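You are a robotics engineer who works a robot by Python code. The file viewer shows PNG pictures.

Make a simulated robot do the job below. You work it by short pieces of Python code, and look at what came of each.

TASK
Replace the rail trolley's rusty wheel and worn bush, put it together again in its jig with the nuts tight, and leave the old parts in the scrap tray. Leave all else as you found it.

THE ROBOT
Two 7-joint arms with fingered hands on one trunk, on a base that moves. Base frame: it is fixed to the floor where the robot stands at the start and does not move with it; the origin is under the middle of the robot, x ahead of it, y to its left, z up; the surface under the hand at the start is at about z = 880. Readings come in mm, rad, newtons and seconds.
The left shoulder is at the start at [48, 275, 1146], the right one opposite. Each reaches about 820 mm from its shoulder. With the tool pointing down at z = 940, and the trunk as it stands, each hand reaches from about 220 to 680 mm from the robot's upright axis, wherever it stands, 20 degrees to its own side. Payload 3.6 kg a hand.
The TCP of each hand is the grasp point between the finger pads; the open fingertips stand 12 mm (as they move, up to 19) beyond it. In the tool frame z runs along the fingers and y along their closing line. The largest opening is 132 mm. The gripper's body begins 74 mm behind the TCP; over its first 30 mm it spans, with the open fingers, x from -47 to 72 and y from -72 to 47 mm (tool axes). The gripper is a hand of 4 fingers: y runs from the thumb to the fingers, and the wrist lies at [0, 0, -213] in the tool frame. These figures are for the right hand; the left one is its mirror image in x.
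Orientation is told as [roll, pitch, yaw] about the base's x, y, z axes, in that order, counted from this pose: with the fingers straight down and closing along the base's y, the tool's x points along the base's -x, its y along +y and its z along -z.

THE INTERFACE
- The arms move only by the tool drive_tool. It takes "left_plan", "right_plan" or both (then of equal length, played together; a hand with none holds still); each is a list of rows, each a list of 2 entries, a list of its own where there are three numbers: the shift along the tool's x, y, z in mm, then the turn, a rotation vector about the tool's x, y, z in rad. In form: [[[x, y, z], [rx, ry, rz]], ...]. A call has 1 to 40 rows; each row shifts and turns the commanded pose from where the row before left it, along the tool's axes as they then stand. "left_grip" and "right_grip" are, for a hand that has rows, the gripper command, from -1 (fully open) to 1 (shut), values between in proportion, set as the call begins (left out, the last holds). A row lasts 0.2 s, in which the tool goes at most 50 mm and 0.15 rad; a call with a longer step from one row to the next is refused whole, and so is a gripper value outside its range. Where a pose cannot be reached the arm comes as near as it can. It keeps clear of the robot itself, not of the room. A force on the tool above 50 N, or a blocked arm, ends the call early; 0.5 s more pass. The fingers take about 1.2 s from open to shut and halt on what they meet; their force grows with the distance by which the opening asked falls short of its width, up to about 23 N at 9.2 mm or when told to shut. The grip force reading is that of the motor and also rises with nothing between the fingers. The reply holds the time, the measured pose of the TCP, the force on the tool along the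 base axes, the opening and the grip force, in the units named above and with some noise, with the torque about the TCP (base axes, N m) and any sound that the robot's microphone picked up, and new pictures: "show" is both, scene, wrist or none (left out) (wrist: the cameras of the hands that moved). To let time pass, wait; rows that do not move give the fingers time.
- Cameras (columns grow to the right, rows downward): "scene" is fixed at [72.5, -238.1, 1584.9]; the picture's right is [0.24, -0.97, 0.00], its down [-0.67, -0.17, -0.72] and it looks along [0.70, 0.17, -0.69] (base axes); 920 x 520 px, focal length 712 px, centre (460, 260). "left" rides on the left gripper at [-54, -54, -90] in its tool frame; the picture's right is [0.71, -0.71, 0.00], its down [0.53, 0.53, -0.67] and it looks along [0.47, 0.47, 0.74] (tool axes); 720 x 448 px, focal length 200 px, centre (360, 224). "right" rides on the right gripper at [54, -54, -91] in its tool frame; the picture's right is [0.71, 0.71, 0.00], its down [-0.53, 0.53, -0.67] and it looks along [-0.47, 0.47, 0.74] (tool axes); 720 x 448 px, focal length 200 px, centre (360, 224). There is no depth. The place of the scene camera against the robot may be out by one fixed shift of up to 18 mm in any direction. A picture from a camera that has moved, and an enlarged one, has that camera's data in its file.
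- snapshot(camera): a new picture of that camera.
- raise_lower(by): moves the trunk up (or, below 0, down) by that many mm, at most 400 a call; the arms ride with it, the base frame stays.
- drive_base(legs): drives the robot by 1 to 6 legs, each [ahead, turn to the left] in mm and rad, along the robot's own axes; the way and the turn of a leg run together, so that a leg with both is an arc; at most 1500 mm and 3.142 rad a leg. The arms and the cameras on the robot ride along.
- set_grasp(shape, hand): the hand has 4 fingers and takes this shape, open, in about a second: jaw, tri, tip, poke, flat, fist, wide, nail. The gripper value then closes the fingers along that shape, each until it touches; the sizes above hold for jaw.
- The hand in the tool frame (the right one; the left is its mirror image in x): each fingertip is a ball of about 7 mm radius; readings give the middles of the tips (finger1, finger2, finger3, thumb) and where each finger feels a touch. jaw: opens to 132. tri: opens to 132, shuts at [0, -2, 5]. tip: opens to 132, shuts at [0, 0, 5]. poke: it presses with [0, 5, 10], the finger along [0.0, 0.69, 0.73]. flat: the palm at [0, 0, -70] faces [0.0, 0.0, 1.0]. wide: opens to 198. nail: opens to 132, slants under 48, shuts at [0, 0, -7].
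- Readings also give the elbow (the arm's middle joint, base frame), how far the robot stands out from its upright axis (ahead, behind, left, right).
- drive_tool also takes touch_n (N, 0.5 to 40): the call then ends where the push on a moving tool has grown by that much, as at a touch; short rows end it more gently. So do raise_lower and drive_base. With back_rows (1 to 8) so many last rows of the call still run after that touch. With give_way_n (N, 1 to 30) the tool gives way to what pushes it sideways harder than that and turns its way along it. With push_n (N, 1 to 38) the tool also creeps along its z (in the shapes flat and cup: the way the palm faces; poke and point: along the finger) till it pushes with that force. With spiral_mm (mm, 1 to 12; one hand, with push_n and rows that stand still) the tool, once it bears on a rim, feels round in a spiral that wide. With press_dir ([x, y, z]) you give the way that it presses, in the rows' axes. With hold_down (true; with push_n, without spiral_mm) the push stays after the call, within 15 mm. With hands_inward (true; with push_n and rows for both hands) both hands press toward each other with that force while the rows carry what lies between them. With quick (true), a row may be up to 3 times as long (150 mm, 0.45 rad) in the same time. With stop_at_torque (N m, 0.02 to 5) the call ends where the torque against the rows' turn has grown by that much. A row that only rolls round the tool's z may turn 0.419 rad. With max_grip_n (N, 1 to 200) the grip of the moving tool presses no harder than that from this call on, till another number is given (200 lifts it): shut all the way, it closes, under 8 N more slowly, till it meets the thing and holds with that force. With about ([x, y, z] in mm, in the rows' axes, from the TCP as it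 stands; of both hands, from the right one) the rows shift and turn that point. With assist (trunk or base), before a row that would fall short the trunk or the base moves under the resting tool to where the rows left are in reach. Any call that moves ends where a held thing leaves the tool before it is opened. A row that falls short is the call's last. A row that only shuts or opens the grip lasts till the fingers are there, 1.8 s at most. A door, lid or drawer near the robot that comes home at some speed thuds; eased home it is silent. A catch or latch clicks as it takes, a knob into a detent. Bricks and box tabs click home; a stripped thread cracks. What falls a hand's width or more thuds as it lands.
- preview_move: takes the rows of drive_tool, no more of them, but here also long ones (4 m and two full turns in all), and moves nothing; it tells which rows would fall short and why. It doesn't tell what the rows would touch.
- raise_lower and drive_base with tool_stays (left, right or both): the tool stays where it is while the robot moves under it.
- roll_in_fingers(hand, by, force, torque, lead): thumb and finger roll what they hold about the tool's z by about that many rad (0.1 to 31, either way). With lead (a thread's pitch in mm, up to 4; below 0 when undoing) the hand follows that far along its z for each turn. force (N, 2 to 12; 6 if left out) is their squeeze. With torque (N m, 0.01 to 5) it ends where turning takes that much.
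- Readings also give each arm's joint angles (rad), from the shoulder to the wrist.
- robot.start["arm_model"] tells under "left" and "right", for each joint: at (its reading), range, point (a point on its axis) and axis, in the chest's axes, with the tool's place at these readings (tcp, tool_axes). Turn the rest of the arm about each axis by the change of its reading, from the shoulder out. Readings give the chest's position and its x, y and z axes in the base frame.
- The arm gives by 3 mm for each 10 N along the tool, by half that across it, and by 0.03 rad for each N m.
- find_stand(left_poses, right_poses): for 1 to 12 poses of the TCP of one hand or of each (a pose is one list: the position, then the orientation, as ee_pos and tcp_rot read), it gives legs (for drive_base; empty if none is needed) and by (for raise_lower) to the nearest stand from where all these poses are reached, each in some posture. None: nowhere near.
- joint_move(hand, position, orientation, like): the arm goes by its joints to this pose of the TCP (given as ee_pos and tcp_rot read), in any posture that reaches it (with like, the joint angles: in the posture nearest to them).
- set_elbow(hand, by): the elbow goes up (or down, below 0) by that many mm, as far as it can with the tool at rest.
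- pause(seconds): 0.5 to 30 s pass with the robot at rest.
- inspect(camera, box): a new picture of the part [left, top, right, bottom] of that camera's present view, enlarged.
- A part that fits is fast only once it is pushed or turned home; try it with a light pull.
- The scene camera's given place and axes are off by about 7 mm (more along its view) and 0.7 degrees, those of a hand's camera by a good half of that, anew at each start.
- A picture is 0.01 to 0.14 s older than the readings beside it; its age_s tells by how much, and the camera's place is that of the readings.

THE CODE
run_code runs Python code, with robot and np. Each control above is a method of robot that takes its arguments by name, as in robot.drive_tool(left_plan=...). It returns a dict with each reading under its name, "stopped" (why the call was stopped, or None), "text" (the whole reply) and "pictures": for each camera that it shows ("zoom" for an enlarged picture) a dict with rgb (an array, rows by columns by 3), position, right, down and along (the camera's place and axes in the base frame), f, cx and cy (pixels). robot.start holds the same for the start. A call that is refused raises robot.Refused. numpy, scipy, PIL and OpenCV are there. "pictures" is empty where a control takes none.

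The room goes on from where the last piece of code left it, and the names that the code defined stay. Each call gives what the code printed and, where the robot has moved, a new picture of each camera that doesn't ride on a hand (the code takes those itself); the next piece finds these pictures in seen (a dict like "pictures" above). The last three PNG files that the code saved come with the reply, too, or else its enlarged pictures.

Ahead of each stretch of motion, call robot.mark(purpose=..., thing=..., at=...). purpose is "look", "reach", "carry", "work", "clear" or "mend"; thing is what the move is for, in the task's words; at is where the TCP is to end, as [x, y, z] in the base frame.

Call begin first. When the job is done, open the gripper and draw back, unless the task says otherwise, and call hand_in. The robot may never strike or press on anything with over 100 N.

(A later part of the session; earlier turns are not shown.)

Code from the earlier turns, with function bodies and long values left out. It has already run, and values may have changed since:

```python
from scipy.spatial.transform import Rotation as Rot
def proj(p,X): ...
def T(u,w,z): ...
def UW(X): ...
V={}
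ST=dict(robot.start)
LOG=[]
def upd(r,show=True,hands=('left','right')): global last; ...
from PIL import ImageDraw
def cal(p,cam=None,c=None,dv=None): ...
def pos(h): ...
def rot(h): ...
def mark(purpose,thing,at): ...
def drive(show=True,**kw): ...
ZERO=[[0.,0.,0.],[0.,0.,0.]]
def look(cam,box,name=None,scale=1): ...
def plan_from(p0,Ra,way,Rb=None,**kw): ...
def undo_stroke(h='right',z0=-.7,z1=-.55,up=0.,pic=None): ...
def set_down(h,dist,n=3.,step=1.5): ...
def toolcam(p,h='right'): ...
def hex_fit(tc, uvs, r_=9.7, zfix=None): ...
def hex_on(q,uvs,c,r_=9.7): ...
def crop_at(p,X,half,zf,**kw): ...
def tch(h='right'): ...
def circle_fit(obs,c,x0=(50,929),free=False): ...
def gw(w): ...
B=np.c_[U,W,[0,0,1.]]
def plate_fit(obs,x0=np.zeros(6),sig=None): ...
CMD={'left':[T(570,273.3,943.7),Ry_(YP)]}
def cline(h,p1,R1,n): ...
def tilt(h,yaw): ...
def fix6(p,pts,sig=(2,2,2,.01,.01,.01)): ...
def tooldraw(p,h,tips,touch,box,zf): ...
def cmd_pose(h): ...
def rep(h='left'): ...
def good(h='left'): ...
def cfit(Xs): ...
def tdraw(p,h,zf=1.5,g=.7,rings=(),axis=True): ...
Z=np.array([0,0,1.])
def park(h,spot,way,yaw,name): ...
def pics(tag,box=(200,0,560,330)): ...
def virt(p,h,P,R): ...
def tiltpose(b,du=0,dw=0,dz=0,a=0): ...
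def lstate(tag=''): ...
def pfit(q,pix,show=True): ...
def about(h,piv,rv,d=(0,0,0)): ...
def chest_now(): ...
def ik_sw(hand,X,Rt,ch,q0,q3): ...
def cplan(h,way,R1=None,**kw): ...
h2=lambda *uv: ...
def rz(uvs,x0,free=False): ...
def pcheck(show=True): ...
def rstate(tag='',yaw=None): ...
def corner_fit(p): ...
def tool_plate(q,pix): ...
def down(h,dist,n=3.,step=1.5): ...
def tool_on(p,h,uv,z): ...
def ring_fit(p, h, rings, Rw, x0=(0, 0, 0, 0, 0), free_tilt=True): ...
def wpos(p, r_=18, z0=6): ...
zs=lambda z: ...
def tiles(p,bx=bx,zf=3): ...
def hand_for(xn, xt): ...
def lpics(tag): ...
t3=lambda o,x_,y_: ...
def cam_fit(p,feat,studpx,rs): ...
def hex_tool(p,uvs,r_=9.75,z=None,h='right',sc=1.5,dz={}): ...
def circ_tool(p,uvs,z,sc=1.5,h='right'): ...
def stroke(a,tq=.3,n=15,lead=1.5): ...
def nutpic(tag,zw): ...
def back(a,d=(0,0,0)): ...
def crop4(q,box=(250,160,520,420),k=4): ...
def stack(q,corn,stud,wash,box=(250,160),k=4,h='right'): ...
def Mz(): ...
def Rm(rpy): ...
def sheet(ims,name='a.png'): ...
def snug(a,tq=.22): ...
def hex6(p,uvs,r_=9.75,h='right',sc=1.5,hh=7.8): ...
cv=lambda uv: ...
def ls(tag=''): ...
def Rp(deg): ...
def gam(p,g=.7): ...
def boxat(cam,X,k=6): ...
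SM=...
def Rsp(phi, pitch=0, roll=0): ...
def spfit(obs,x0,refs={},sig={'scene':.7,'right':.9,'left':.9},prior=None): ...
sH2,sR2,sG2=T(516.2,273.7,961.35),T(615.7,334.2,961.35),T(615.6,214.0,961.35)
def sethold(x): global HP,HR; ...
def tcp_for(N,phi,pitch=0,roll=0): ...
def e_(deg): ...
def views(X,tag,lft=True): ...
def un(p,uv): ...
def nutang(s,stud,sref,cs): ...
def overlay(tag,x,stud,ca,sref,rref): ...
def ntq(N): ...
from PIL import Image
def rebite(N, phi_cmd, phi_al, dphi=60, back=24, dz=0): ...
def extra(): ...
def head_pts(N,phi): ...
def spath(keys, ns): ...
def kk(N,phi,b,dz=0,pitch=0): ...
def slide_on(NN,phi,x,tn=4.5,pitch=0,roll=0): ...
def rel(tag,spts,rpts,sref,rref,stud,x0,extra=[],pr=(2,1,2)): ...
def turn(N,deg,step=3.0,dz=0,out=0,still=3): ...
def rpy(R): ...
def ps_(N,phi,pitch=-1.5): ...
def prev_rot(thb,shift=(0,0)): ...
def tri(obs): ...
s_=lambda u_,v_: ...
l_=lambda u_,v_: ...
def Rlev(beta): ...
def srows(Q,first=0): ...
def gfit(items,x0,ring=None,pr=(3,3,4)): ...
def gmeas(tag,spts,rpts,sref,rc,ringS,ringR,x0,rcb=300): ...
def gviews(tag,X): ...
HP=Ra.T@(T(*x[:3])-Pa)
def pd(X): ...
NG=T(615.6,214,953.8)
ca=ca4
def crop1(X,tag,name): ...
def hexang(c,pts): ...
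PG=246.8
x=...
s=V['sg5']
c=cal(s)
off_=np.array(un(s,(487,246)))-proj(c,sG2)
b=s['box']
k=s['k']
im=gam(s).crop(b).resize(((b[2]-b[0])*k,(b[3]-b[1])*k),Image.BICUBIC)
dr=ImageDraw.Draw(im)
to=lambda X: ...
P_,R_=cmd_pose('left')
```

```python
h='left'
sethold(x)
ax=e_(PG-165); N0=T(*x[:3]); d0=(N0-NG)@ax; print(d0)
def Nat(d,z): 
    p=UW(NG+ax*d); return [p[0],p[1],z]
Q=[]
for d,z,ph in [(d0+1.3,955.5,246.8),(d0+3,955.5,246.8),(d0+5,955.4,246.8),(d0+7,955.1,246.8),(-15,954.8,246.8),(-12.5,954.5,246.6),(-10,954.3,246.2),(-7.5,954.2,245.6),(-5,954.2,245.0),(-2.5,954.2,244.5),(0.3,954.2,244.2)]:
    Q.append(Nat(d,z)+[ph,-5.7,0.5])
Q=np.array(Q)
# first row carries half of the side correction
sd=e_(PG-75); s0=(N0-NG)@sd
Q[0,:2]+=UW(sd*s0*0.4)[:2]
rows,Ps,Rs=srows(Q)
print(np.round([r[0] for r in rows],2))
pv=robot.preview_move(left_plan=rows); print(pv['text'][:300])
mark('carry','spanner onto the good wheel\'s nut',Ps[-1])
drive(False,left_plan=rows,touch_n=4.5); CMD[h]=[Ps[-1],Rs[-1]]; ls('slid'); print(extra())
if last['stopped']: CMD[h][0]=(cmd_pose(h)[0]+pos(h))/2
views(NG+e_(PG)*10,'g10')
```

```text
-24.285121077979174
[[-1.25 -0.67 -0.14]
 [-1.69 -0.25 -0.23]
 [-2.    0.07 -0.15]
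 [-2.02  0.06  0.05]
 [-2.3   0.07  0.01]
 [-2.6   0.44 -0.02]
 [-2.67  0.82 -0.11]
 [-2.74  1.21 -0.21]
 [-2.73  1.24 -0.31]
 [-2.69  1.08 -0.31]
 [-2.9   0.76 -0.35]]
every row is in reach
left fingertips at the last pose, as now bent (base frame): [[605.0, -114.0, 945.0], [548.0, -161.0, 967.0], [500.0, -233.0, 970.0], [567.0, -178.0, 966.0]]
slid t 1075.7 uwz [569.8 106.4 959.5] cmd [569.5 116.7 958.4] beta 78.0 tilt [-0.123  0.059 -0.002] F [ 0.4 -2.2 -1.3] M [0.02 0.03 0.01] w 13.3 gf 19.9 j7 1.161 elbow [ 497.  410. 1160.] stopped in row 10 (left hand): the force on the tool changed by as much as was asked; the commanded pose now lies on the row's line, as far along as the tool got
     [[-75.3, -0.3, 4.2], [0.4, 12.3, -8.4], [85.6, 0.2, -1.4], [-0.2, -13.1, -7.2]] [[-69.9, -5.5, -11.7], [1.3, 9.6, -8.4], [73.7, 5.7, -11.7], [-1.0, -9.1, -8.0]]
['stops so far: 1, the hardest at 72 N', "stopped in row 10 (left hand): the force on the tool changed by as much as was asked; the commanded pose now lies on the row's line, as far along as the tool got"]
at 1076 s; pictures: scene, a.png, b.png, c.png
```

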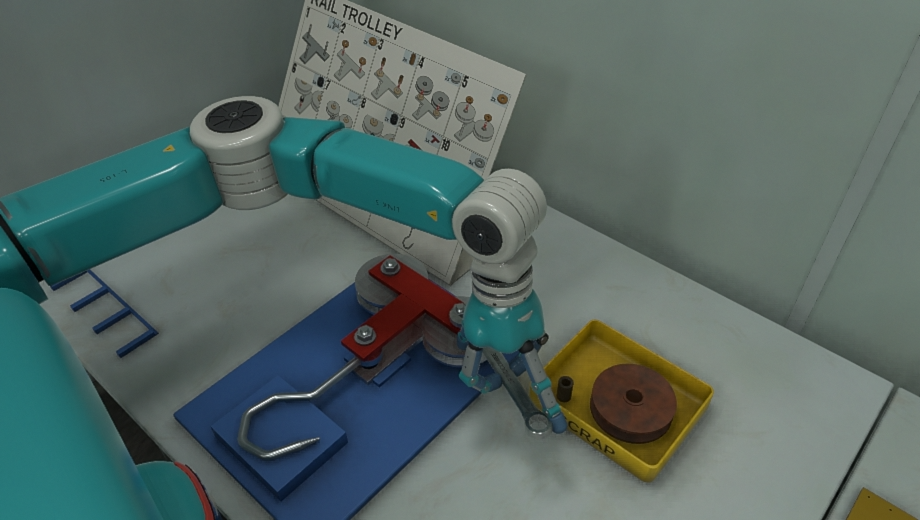

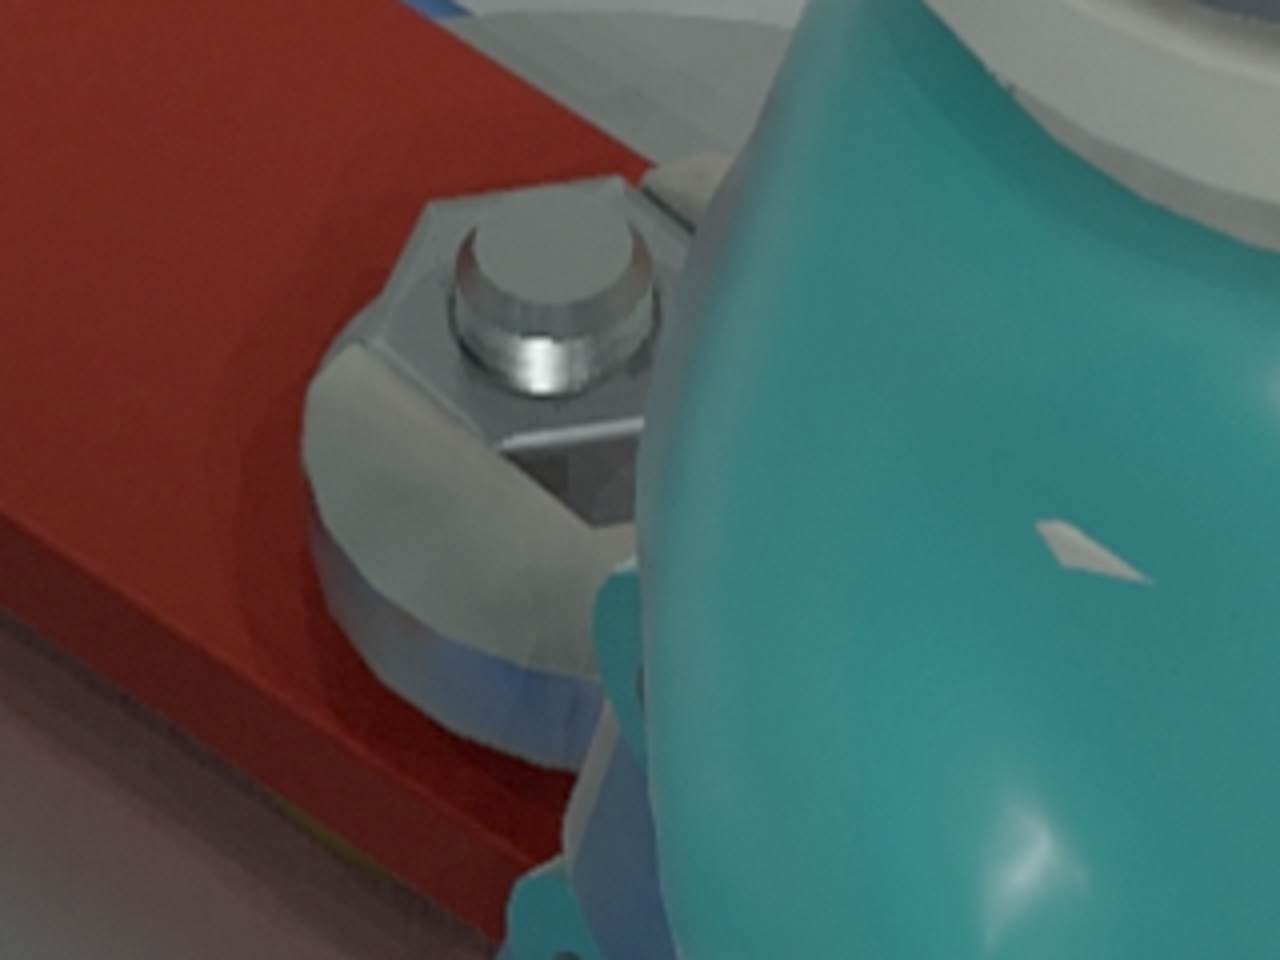

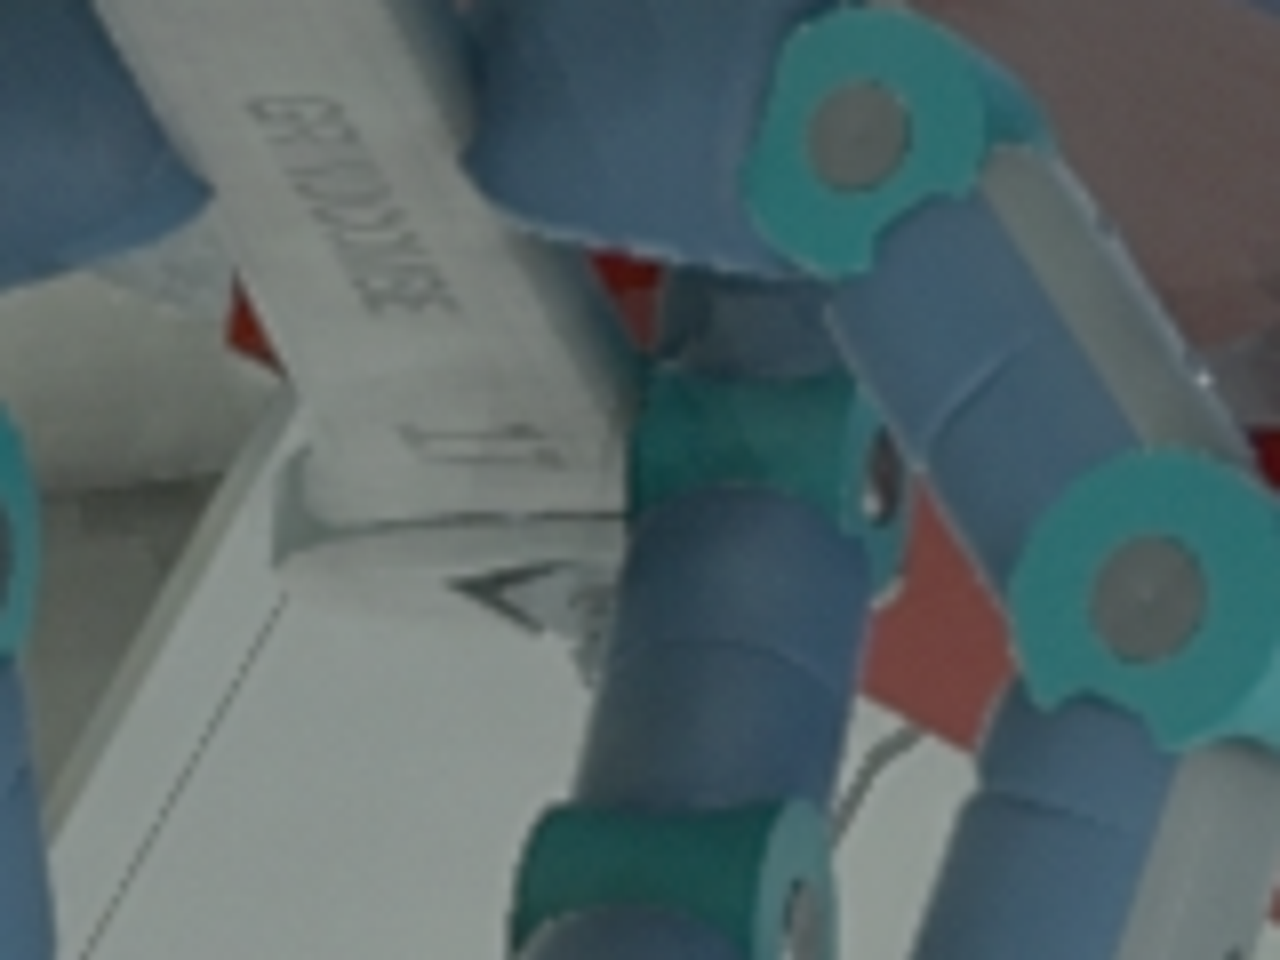

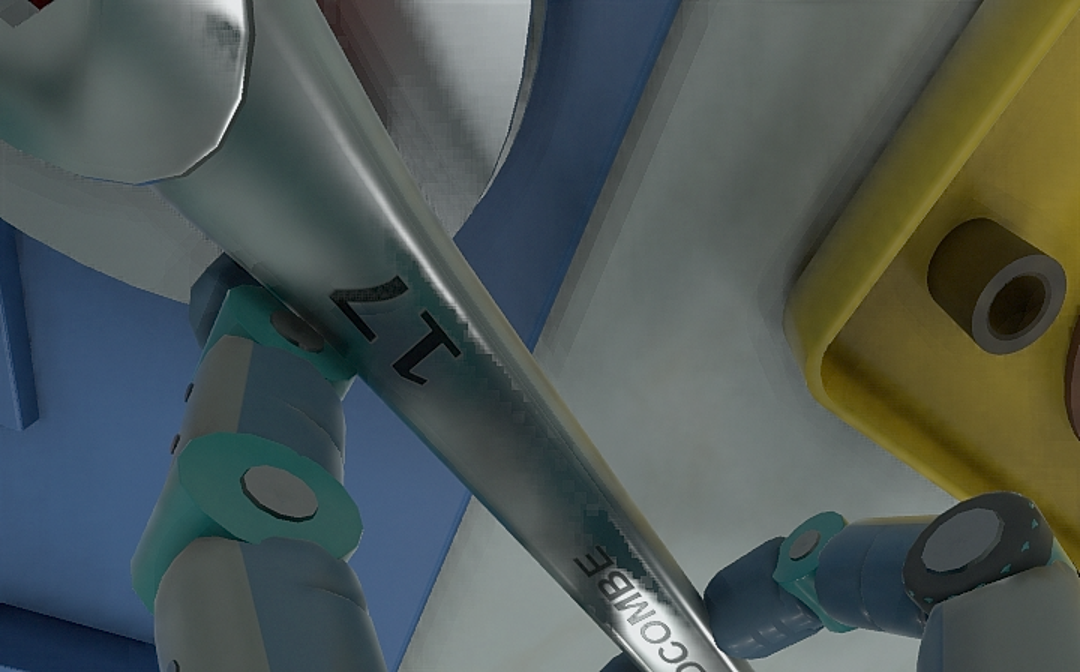

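```python
for L in LOG[-5:]:
    Fv=L.get('left_mean force',L.get('left_force'))
    print(L['time_s'],np.round(UW(np.array(L['left_ee_pos'])),1) if 'left_ee_pos' in L else None,np.round(UW(np.array(Fv)),2),'mean' if 'left_mean force' in L else '',np.round(B.T@np.array(L['left_moment']),3),L.get('left_touch'))
tp=np.array(ST['left_fingertips']); print(np.round([UW(pos(h)+rot(h)@t) for t in tp],1))
print('touch',np.round([UW(pos(h)+rot(h)@np.array(t)) for t in last['left_touch']],1))
Pc,Rc=cmd_pose(h); print(np.round(UW(Pc),1))
Nn=pos(h)+rot(h)@HP; print(np.round(UW(Nn),1),(Nn-NG)@ax,(Nn-NG)@sd)
print(last['text'])
p=look('scene',[430,295,530,395]); gam(p).resize((1000,1000),Image.BICUBIC).save('a.png')
p=look('left',[60,0,260,130]); gam(p).resize((1200,780),Image.BICUBIC).save('b.png')
p=look('left',[0,0,720,448]); gam(p).resize((1440,896),Image.BICUBIC).save('c.png')
```

```text
1068.1 [492.9  52.9 910.9] [ 0.49  0.15 -0.4 ]  [-0.048 -0.037  0.02 ] [None, [1.2, 9.3, -7.2], [73.7, 4.5, -12.1], [-0.7, -9.7, -7.5]]
1068.7 [493.   52.8 910.6] [-0.24 -0.04 -1.78] mean [-0.009 -0.005  0.01 ] [None, [2.0, 9.1, -8.1], [74.0, 4.8, -11.7], [-0.8, -9.6, -7.4]]
1072.1 [567.   89.3 959.1] [-0.21 -0.06 -1.11] mean [-0.018  0.013  0.   ] [None, [1.4, 9.4, -8.2], [73.8, 5.1, -12.4], [-1.2, -9.4, -7.7]]
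1073.1 [569.7  90.4 960. ] [-0.49 -0.12 -1.43] mean [-0.053 -0.006 -0.03 ] [None, [0.7, 9.6, -7.6], [73.6, 5.2, -11.5], [-0.9, -8.6, -8.0]]
1075.7 [569.8 106.4 959.5] [ 0.39 -2.18 -1.3 ]  [0.017 0.032 0.01 ] [[-69.9, -5.5, -11.7], [1.3, 9.6, -8.4], [73.7, 5.7, -11.7], [-1.0, -9.1, -8.0]]
[[585.4 178.9 945.3]
 [558.2 109.7 968.3]
 [552.   23.7 972.2]
 [583.  104.7 966.2]]
touch [[590.3 174.5 961.6]
 [560.6 108.3 968.3]
 [549.7  37.6 981. ]
 [579.3 106.5 967. ]]
[571.4 107.5 958.5]
[615.  204.4 954.7] -9.538436589151871 -0.8054749011216238
time_s: 1075.7
left_ee_pos: [551.6, -178.1, 959.5]
left_tcp_rot: [0.032, 0.133, 0.864]
left_force: [-0.7, -2.1, -1.3]
left_moment: [0.03, 0.02, 0.01]
left_grip_width: 13.3
left_finger_force: 19.9
left_shape: nail
left_fingertips: [[-75.3, -0.3, 4.2], [0.4, 12.3, -8.4], [85.6, 0.2, -1.4], [-0.2, -13.1, -7.2]]
left_touch: [[-69.9, -5.5, -11.7], [1.3, 9.6, -8.4], [73.7, 5.7, -11.7], [-1.0, -9.1, -8.0]]
left_joint angles: [1.618, 0.396, -1.239, 1.281, -1.464, 1.504, 1.161]
left_elbow: [632.1, 124.0, 1160.1]
right_ee_pos: [176.4, -352.7, 1067.0]
right_tcp_rot: [0.138, -0.139, -0.143]
right_force: [0.4, 0.7, 0.2]
right_moment: [-0.02, 0.01, 0.0]
right_grip_width: 42.8
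right_finger_force: 0.0
right_shape: nail
right_fingertips: [[89.5, 0.3, -4.1], [-0.7, 28.8, -6.6], [-97.6, 0.1, -8.7], [-0.1, -28.6, -5.7]]
right_joint angles: [1.098, 2.025, -0.761, 2.248, -0.944, 1.438, 1.646]
right_elbow: [-143.3, -335.7, 1260.7]
left joints allow a turn about the tool's z of: [4.014, -1.92]
trunk travel left (down, up): [-404.0, 272.0]
robot x, y, heading: [180.9, 131.7, -0.663]
stands out: [570.0, 261.0, 353.0, 645.0]
chest position: [185.5, 126.8, 1125.9]
chest axes: [[0.7857, -0.6175, -0.0375], [0.6179, 0.7862, 0.0003], [0.0293, -0.0234, 0.9993]]
stops so far: 1, the hardest at 72 N
stopped in row 10 (left hand): the force on the tool changed by as much as was asked; the commanded pose now lies on the row's line, as far along as the tool got
at 1076 s; pictures: scene, a.png, b.png, c.png
```

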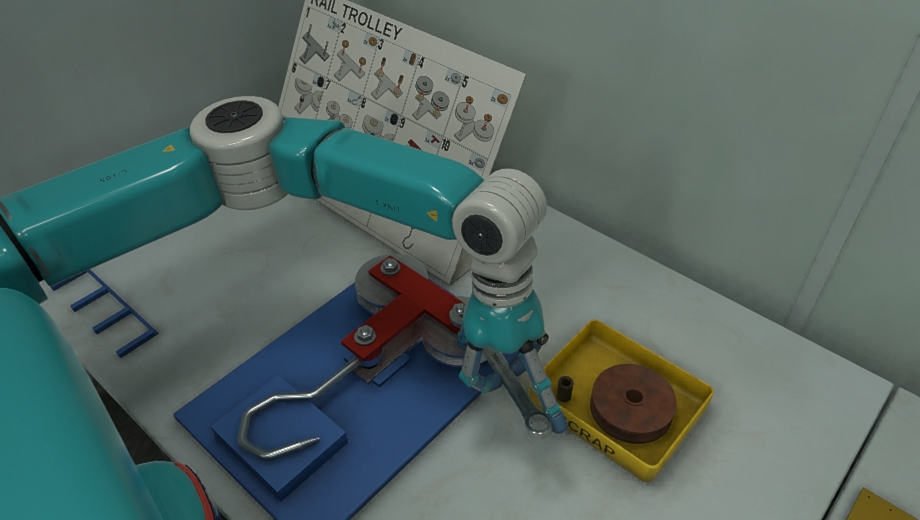

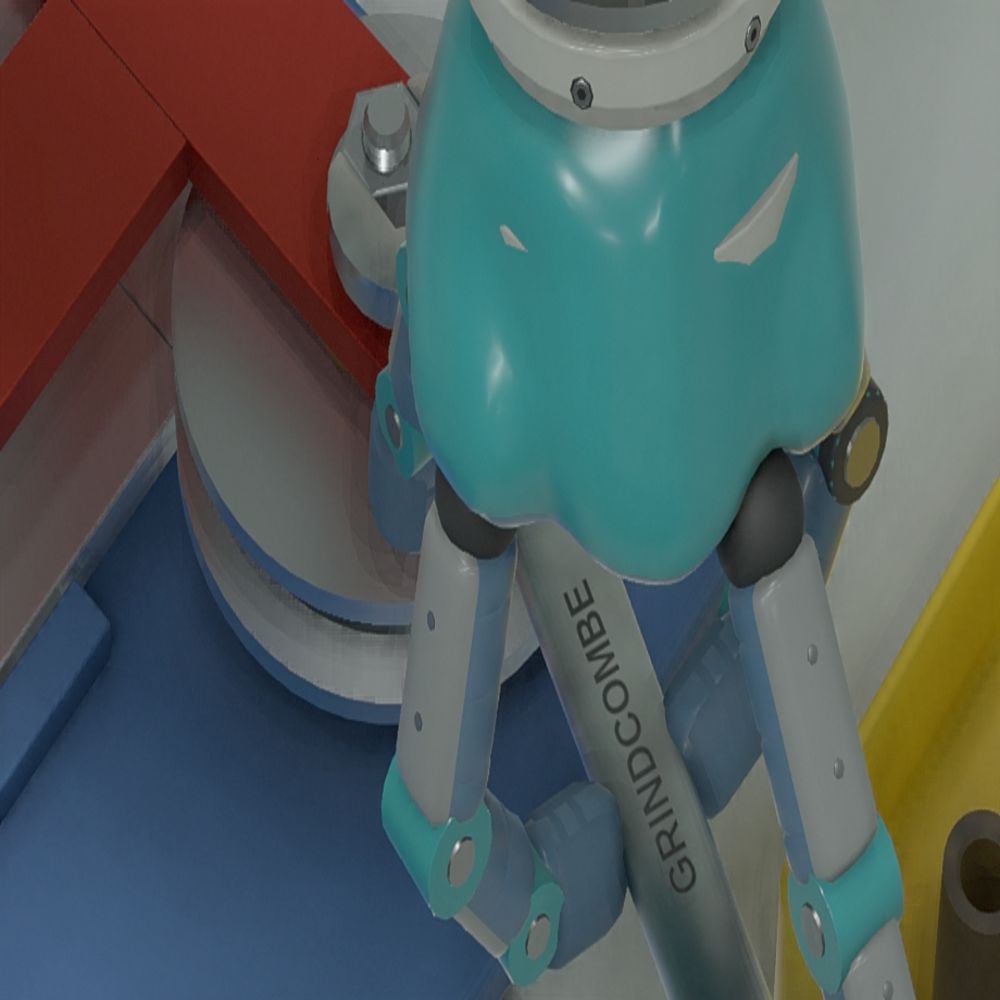

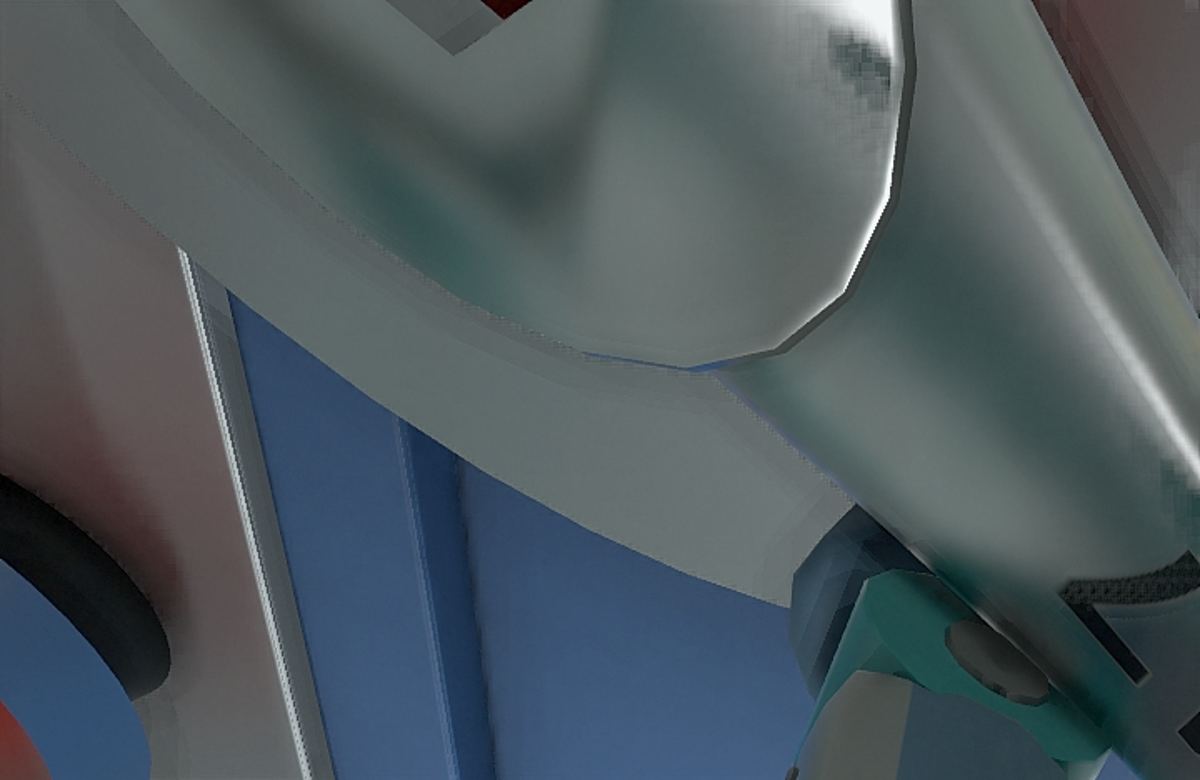

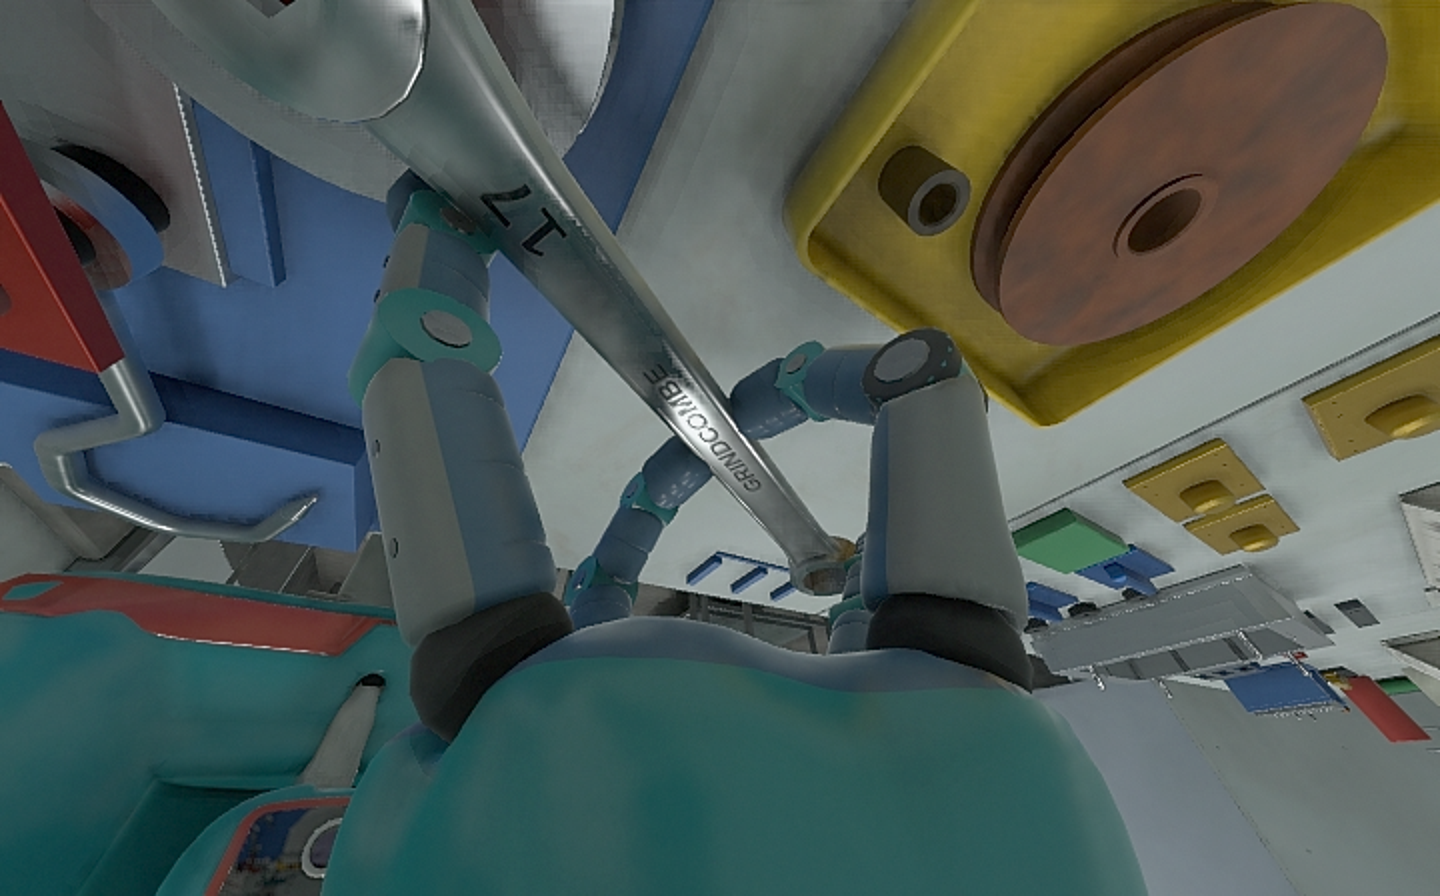

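```python
Pc,Rc=cmd_pose(h)
for i,(P_,R_) in enumerate(zip(Ps,Rs)):
    print(i+1,np.round(UW(P_),1),Q[i,3],np.round(Rot.from_matrix(R_.T@Rc).as_rotvec(),4),np.round(Rot.from_matrix(R_.T@rot(h)).as_rotvec(),4))
print(np.round(UW(Pc),2))
print(ntq(NG))
```

```text
1 [570.3  91.7 959.7] 246.8 [ 0.028 -0.005  0.032] [-0.004  0.005  0.036]
2 [570.9  93.3 959.7] 246.8 [ 0.028 -0.005  0.032] [-0.004  0.005  0.036]
3 [571.1  95.3 959.6] 246.8 [ 0.028 -0.005  0.032] [-0.004  0.005  0.036]
4 [571.4  97.3 959.3] 246.8 [ 0.028 -0.005  0.032] [-0.004  0.005  0.036]
5 [571.8  99.6 959. ] 246.8 [ 0.028 -0.005  0.032] [-0.004  0.005  0.036]
6 [571.8 102.2 958.7] 246.6 [ 0.029 -0.005  0.028] [-0.003  0.005  0.033]
7 [571.4 105.  958.5] 246.2 [ 0.029 -0.005  0.021] [-0.002  0.005  0.025]
8 [570.7 107.9 958.4] 245.6 [ 0.031 -0.005  0.011] [-0.001  0.005  0.015]
9 [570.1 110.8 958.4] 245.0 [ 0.032 -0.005  0.   ] [0.001 0.006 0.005]
10 [569.6 113.7 958.4] 244.5 [ 0.033 -0.004 -0.008] [ 0.002  0.006 -0.004]
11 [569.5 116.7 958.4] 244.2 [ 0.034 -0.004 -0.013] [ 0.002  0.006 -0.009]
[571.37 107.52 958.5 ]
[ 0.136 -0.103  0.151]
at 1076 s; pictures: scene
```

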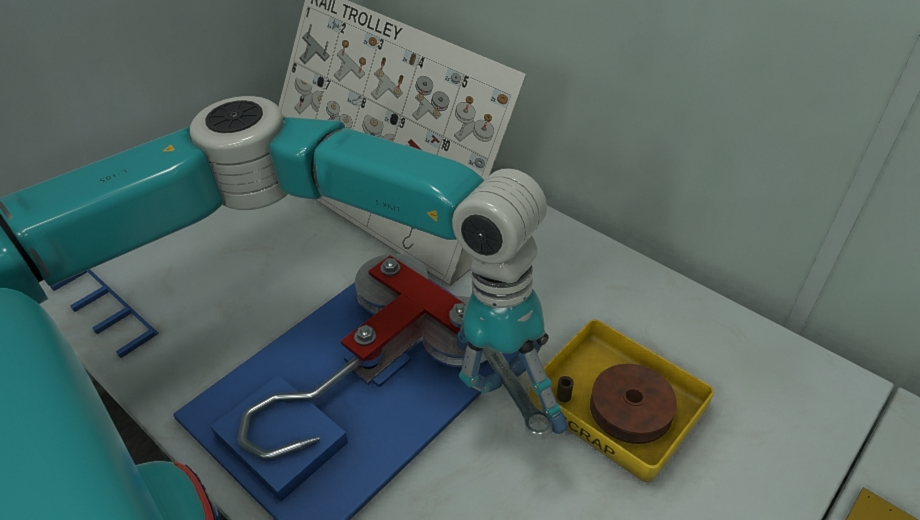

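```python
CMD[h]=[T(570.6,107.9,958.4),Rs[8].copy()]
Nc=CMD[h][0]+CMD[h][1]@HP; print((Nc-NG)@ax,(Nc-NG)@sd)
Q=np.array([Nat(d,z)+[ph,-5.7,0.5] for d,z,ph in [(-8.2,954.2,246.2),(-7.8,954.1,247.2),(-6,954.1,247.2),(-4,954.1,247.2),(-2.3,954.1,247.2),(-0.8,954.1,247.2)]])
rows,Ps,Rs=srows(Q)
mark('carry','spanner onto the good wheel\'s nut',Ps[-1])
drive(False,left_plan=rows+[ZERO]*2,touch_n=6); CMD[h]=[Ps[-1],Rs[-1]]; ls('slid'); print(extra())
print(ntq(NG)); Nn=pos(h)+rot(h)@HP; print(np.round(UW(Nn),1),(Nn-NG)@ax,(Nn-NG)@sd)
views(NG+e_(PG)*10,'g11')
```

```text
-7.817955867732625 -0.938385968370492
slid t 1077.4 uwz [575.6 113.1 958.4] cmd [574.5 113.3 958.3] beta 79.8 tilt [-0.119  0.052 -0.002] F [-0.2 -0.8 -0.8] M [-0.02  0.01 -0.01] w 13.3 gf 19.6 j7 1.187 elbow [ 497.  415. 1160.] 
     [[-75.7, -0.5, 4.2], [0.4, 12.3, -8.4], [85.6, 0.2, -1.4], [-0.2, -13.1, -7.2]] [None, [2.0, 8.7, -7.9], [74.1, 5.5, -11.4], [-0.5, -9.2, -8.1]]
['stops so far: 1, the hardest at 72 N']
[ 0.052 -0.053 -0.003]
[617.7 212.6 954.4] -1.1243799348501833 -2.267764735156096
at 1077 s; pictures: scene, a.png, b.png, c.png
```

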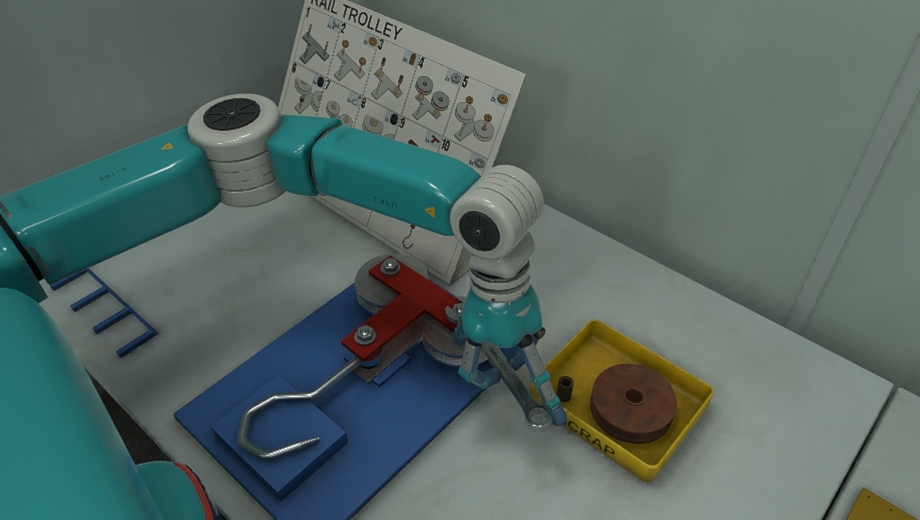

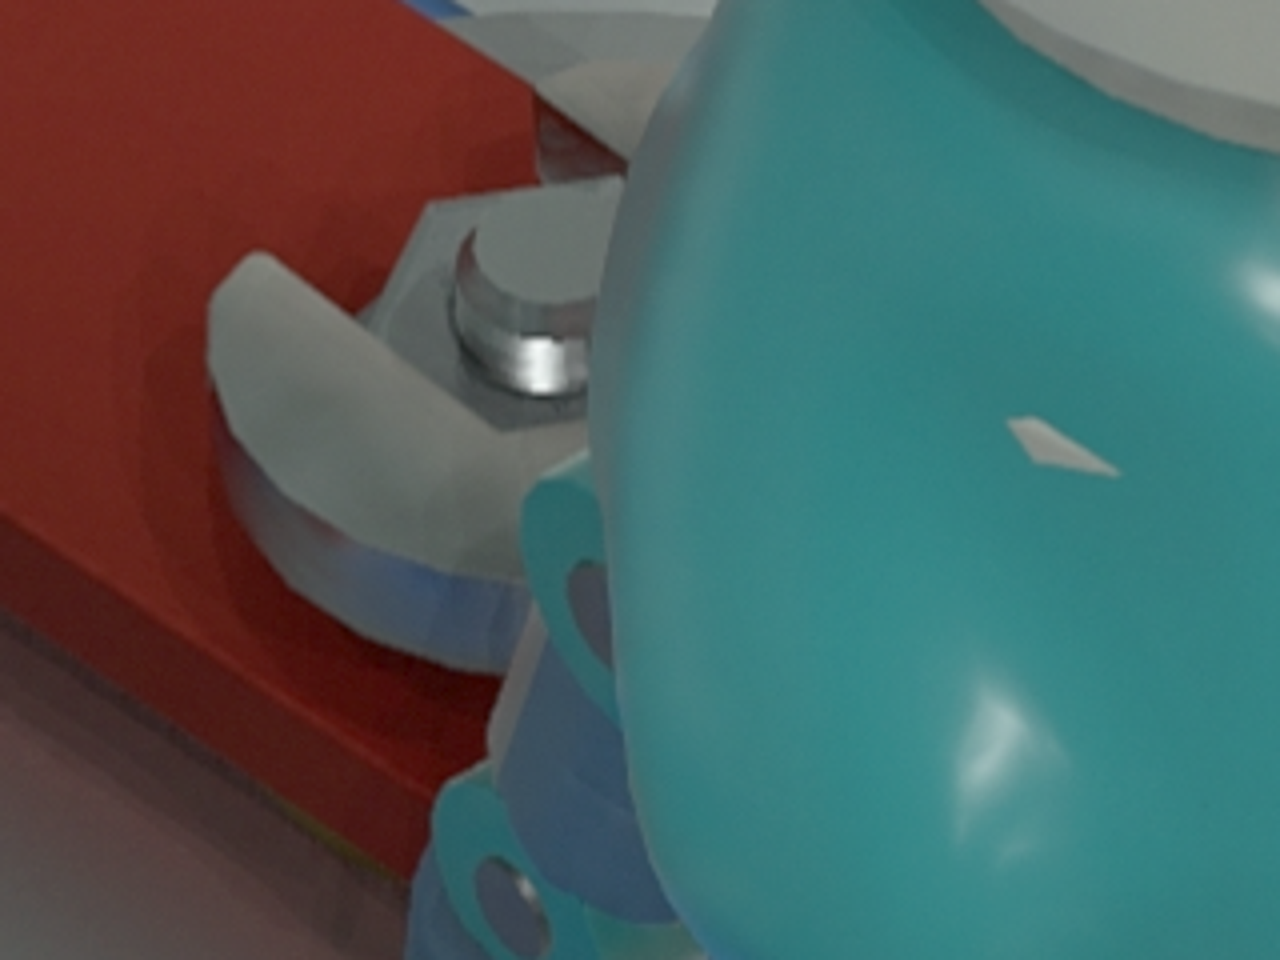

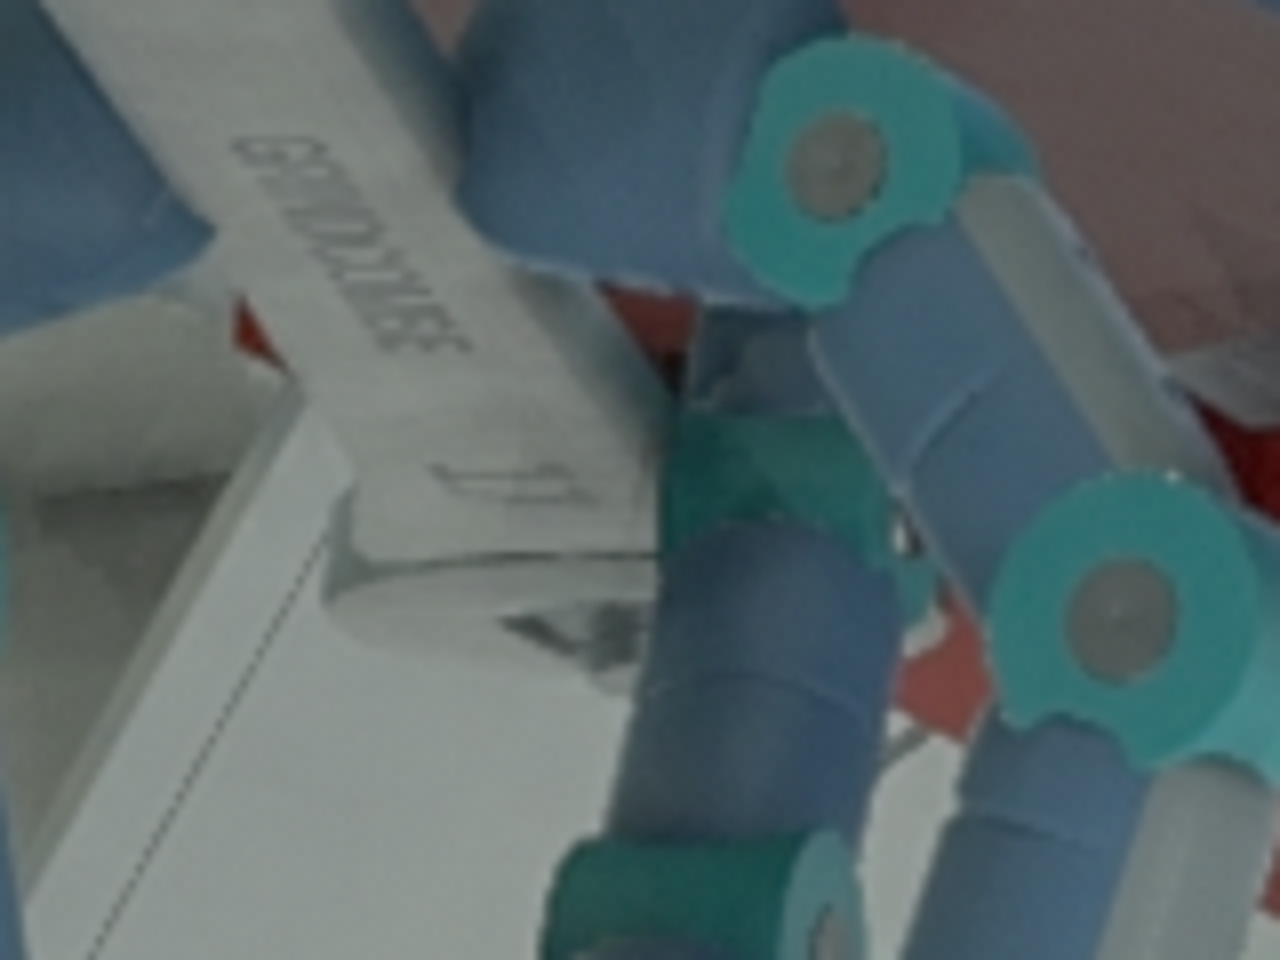

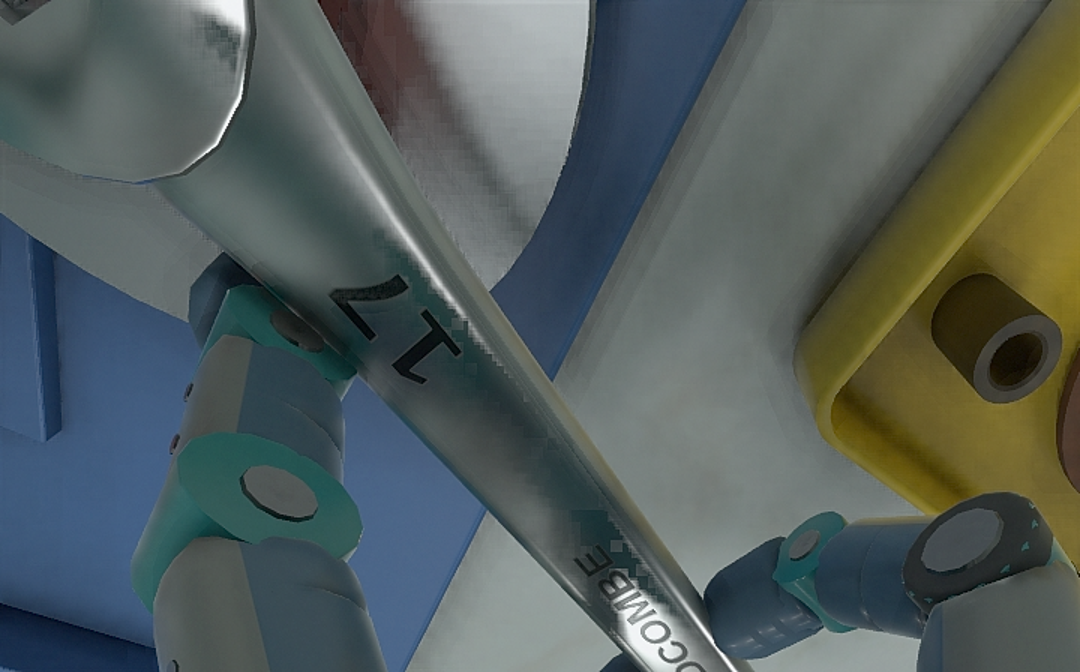

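```python
def gturn(ph0,ph1,p0,p1,z0,z1,d=-0.6,step=3.0,still=3,roll=0.5):
    n=max(1,int(np.ceil(abs(ph1-ph0)/step))); Q=[]
    for i in range(n):
        s=(i+1)/n; ph=ph0+(ph1-ph0)*s; s2=min(1,s*1.4)
        p=UW(NG+e_(ph-165)*d); Q.append([p[0],p[1],z0+(z1-z0)*s2,ph,p0+(p1-p0)*s2,roll])
    rows,Ps,Rs=srows(np.array(Q)); return rows+[ZERO]*still,Ps,Rs
rows,Ps,Rs=gturn(247.2,200,-5.7,-8.5,954.1,953.7)
print(robot.preview_move(left_plan=rows)['text'][:200])
mark('work','tighten the good wheel\'s nut with the spanner',Ps[-1])
drive(False,left_plan=rows); CMD[h]=[Ps[-1],Rs[-1]]; ls('turn1'); print(extra()); print(np.round(B.T@ntq(NG),2))
Nn=pos(h)+rot(h)@HP; print(np.round(UW(Nn),1))
tp=np.array(ST['left_fingertips']); print(np.round([UW(pos(h)+rot(h)@t) for t in tp],1))
views(NG+e_(200)*10,'g12')
```

```text
every row is in reach
left fingertips at the last pose, as now bent (base frame): [[611.0, -85.0, 946.0], [537.0, -80.0, 972.0], [454.0, -98.0, 979.0], [539.0, -105.0, 970.0]]
turn1 t 1081.3 uwz [515.5 172.9 964.1] cmd [514.3 176.  963.1] beta 33.3 tilt [-0.061  0.175 -0.004] F [ 1.  -9.5 -1.7] M [ 0.08 -0.05  0.21] w 12.4 gf 19.6 j7 0.52 elbow [ 500.  470. 1152.] 
     [[-75.7, -0.5, 4.2], [-0.5, 10.9, -7.1], [85.6, 0.2, -1.4], [-0.8, -14.7, -7.1]] [[-70.9, -5.1, -11.1], [1.3, 8.5, -7.5], [78.1, 1.8, -10.1], [-0.9, -11.0, -8.3]]
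['stops so far: 1, the hardest at 72 N']
[ 0.25 -0.21  1.2 ]
[616.3 210.5 954.1]
[[577.3 213.2 946.4]
 [511.3 182.8 971.5]
 [445.3 126.9 980.8]
 [525.4 161.4 970.3]]
at 1081 s; pictures: scene, a.png, b.png, c.png
```

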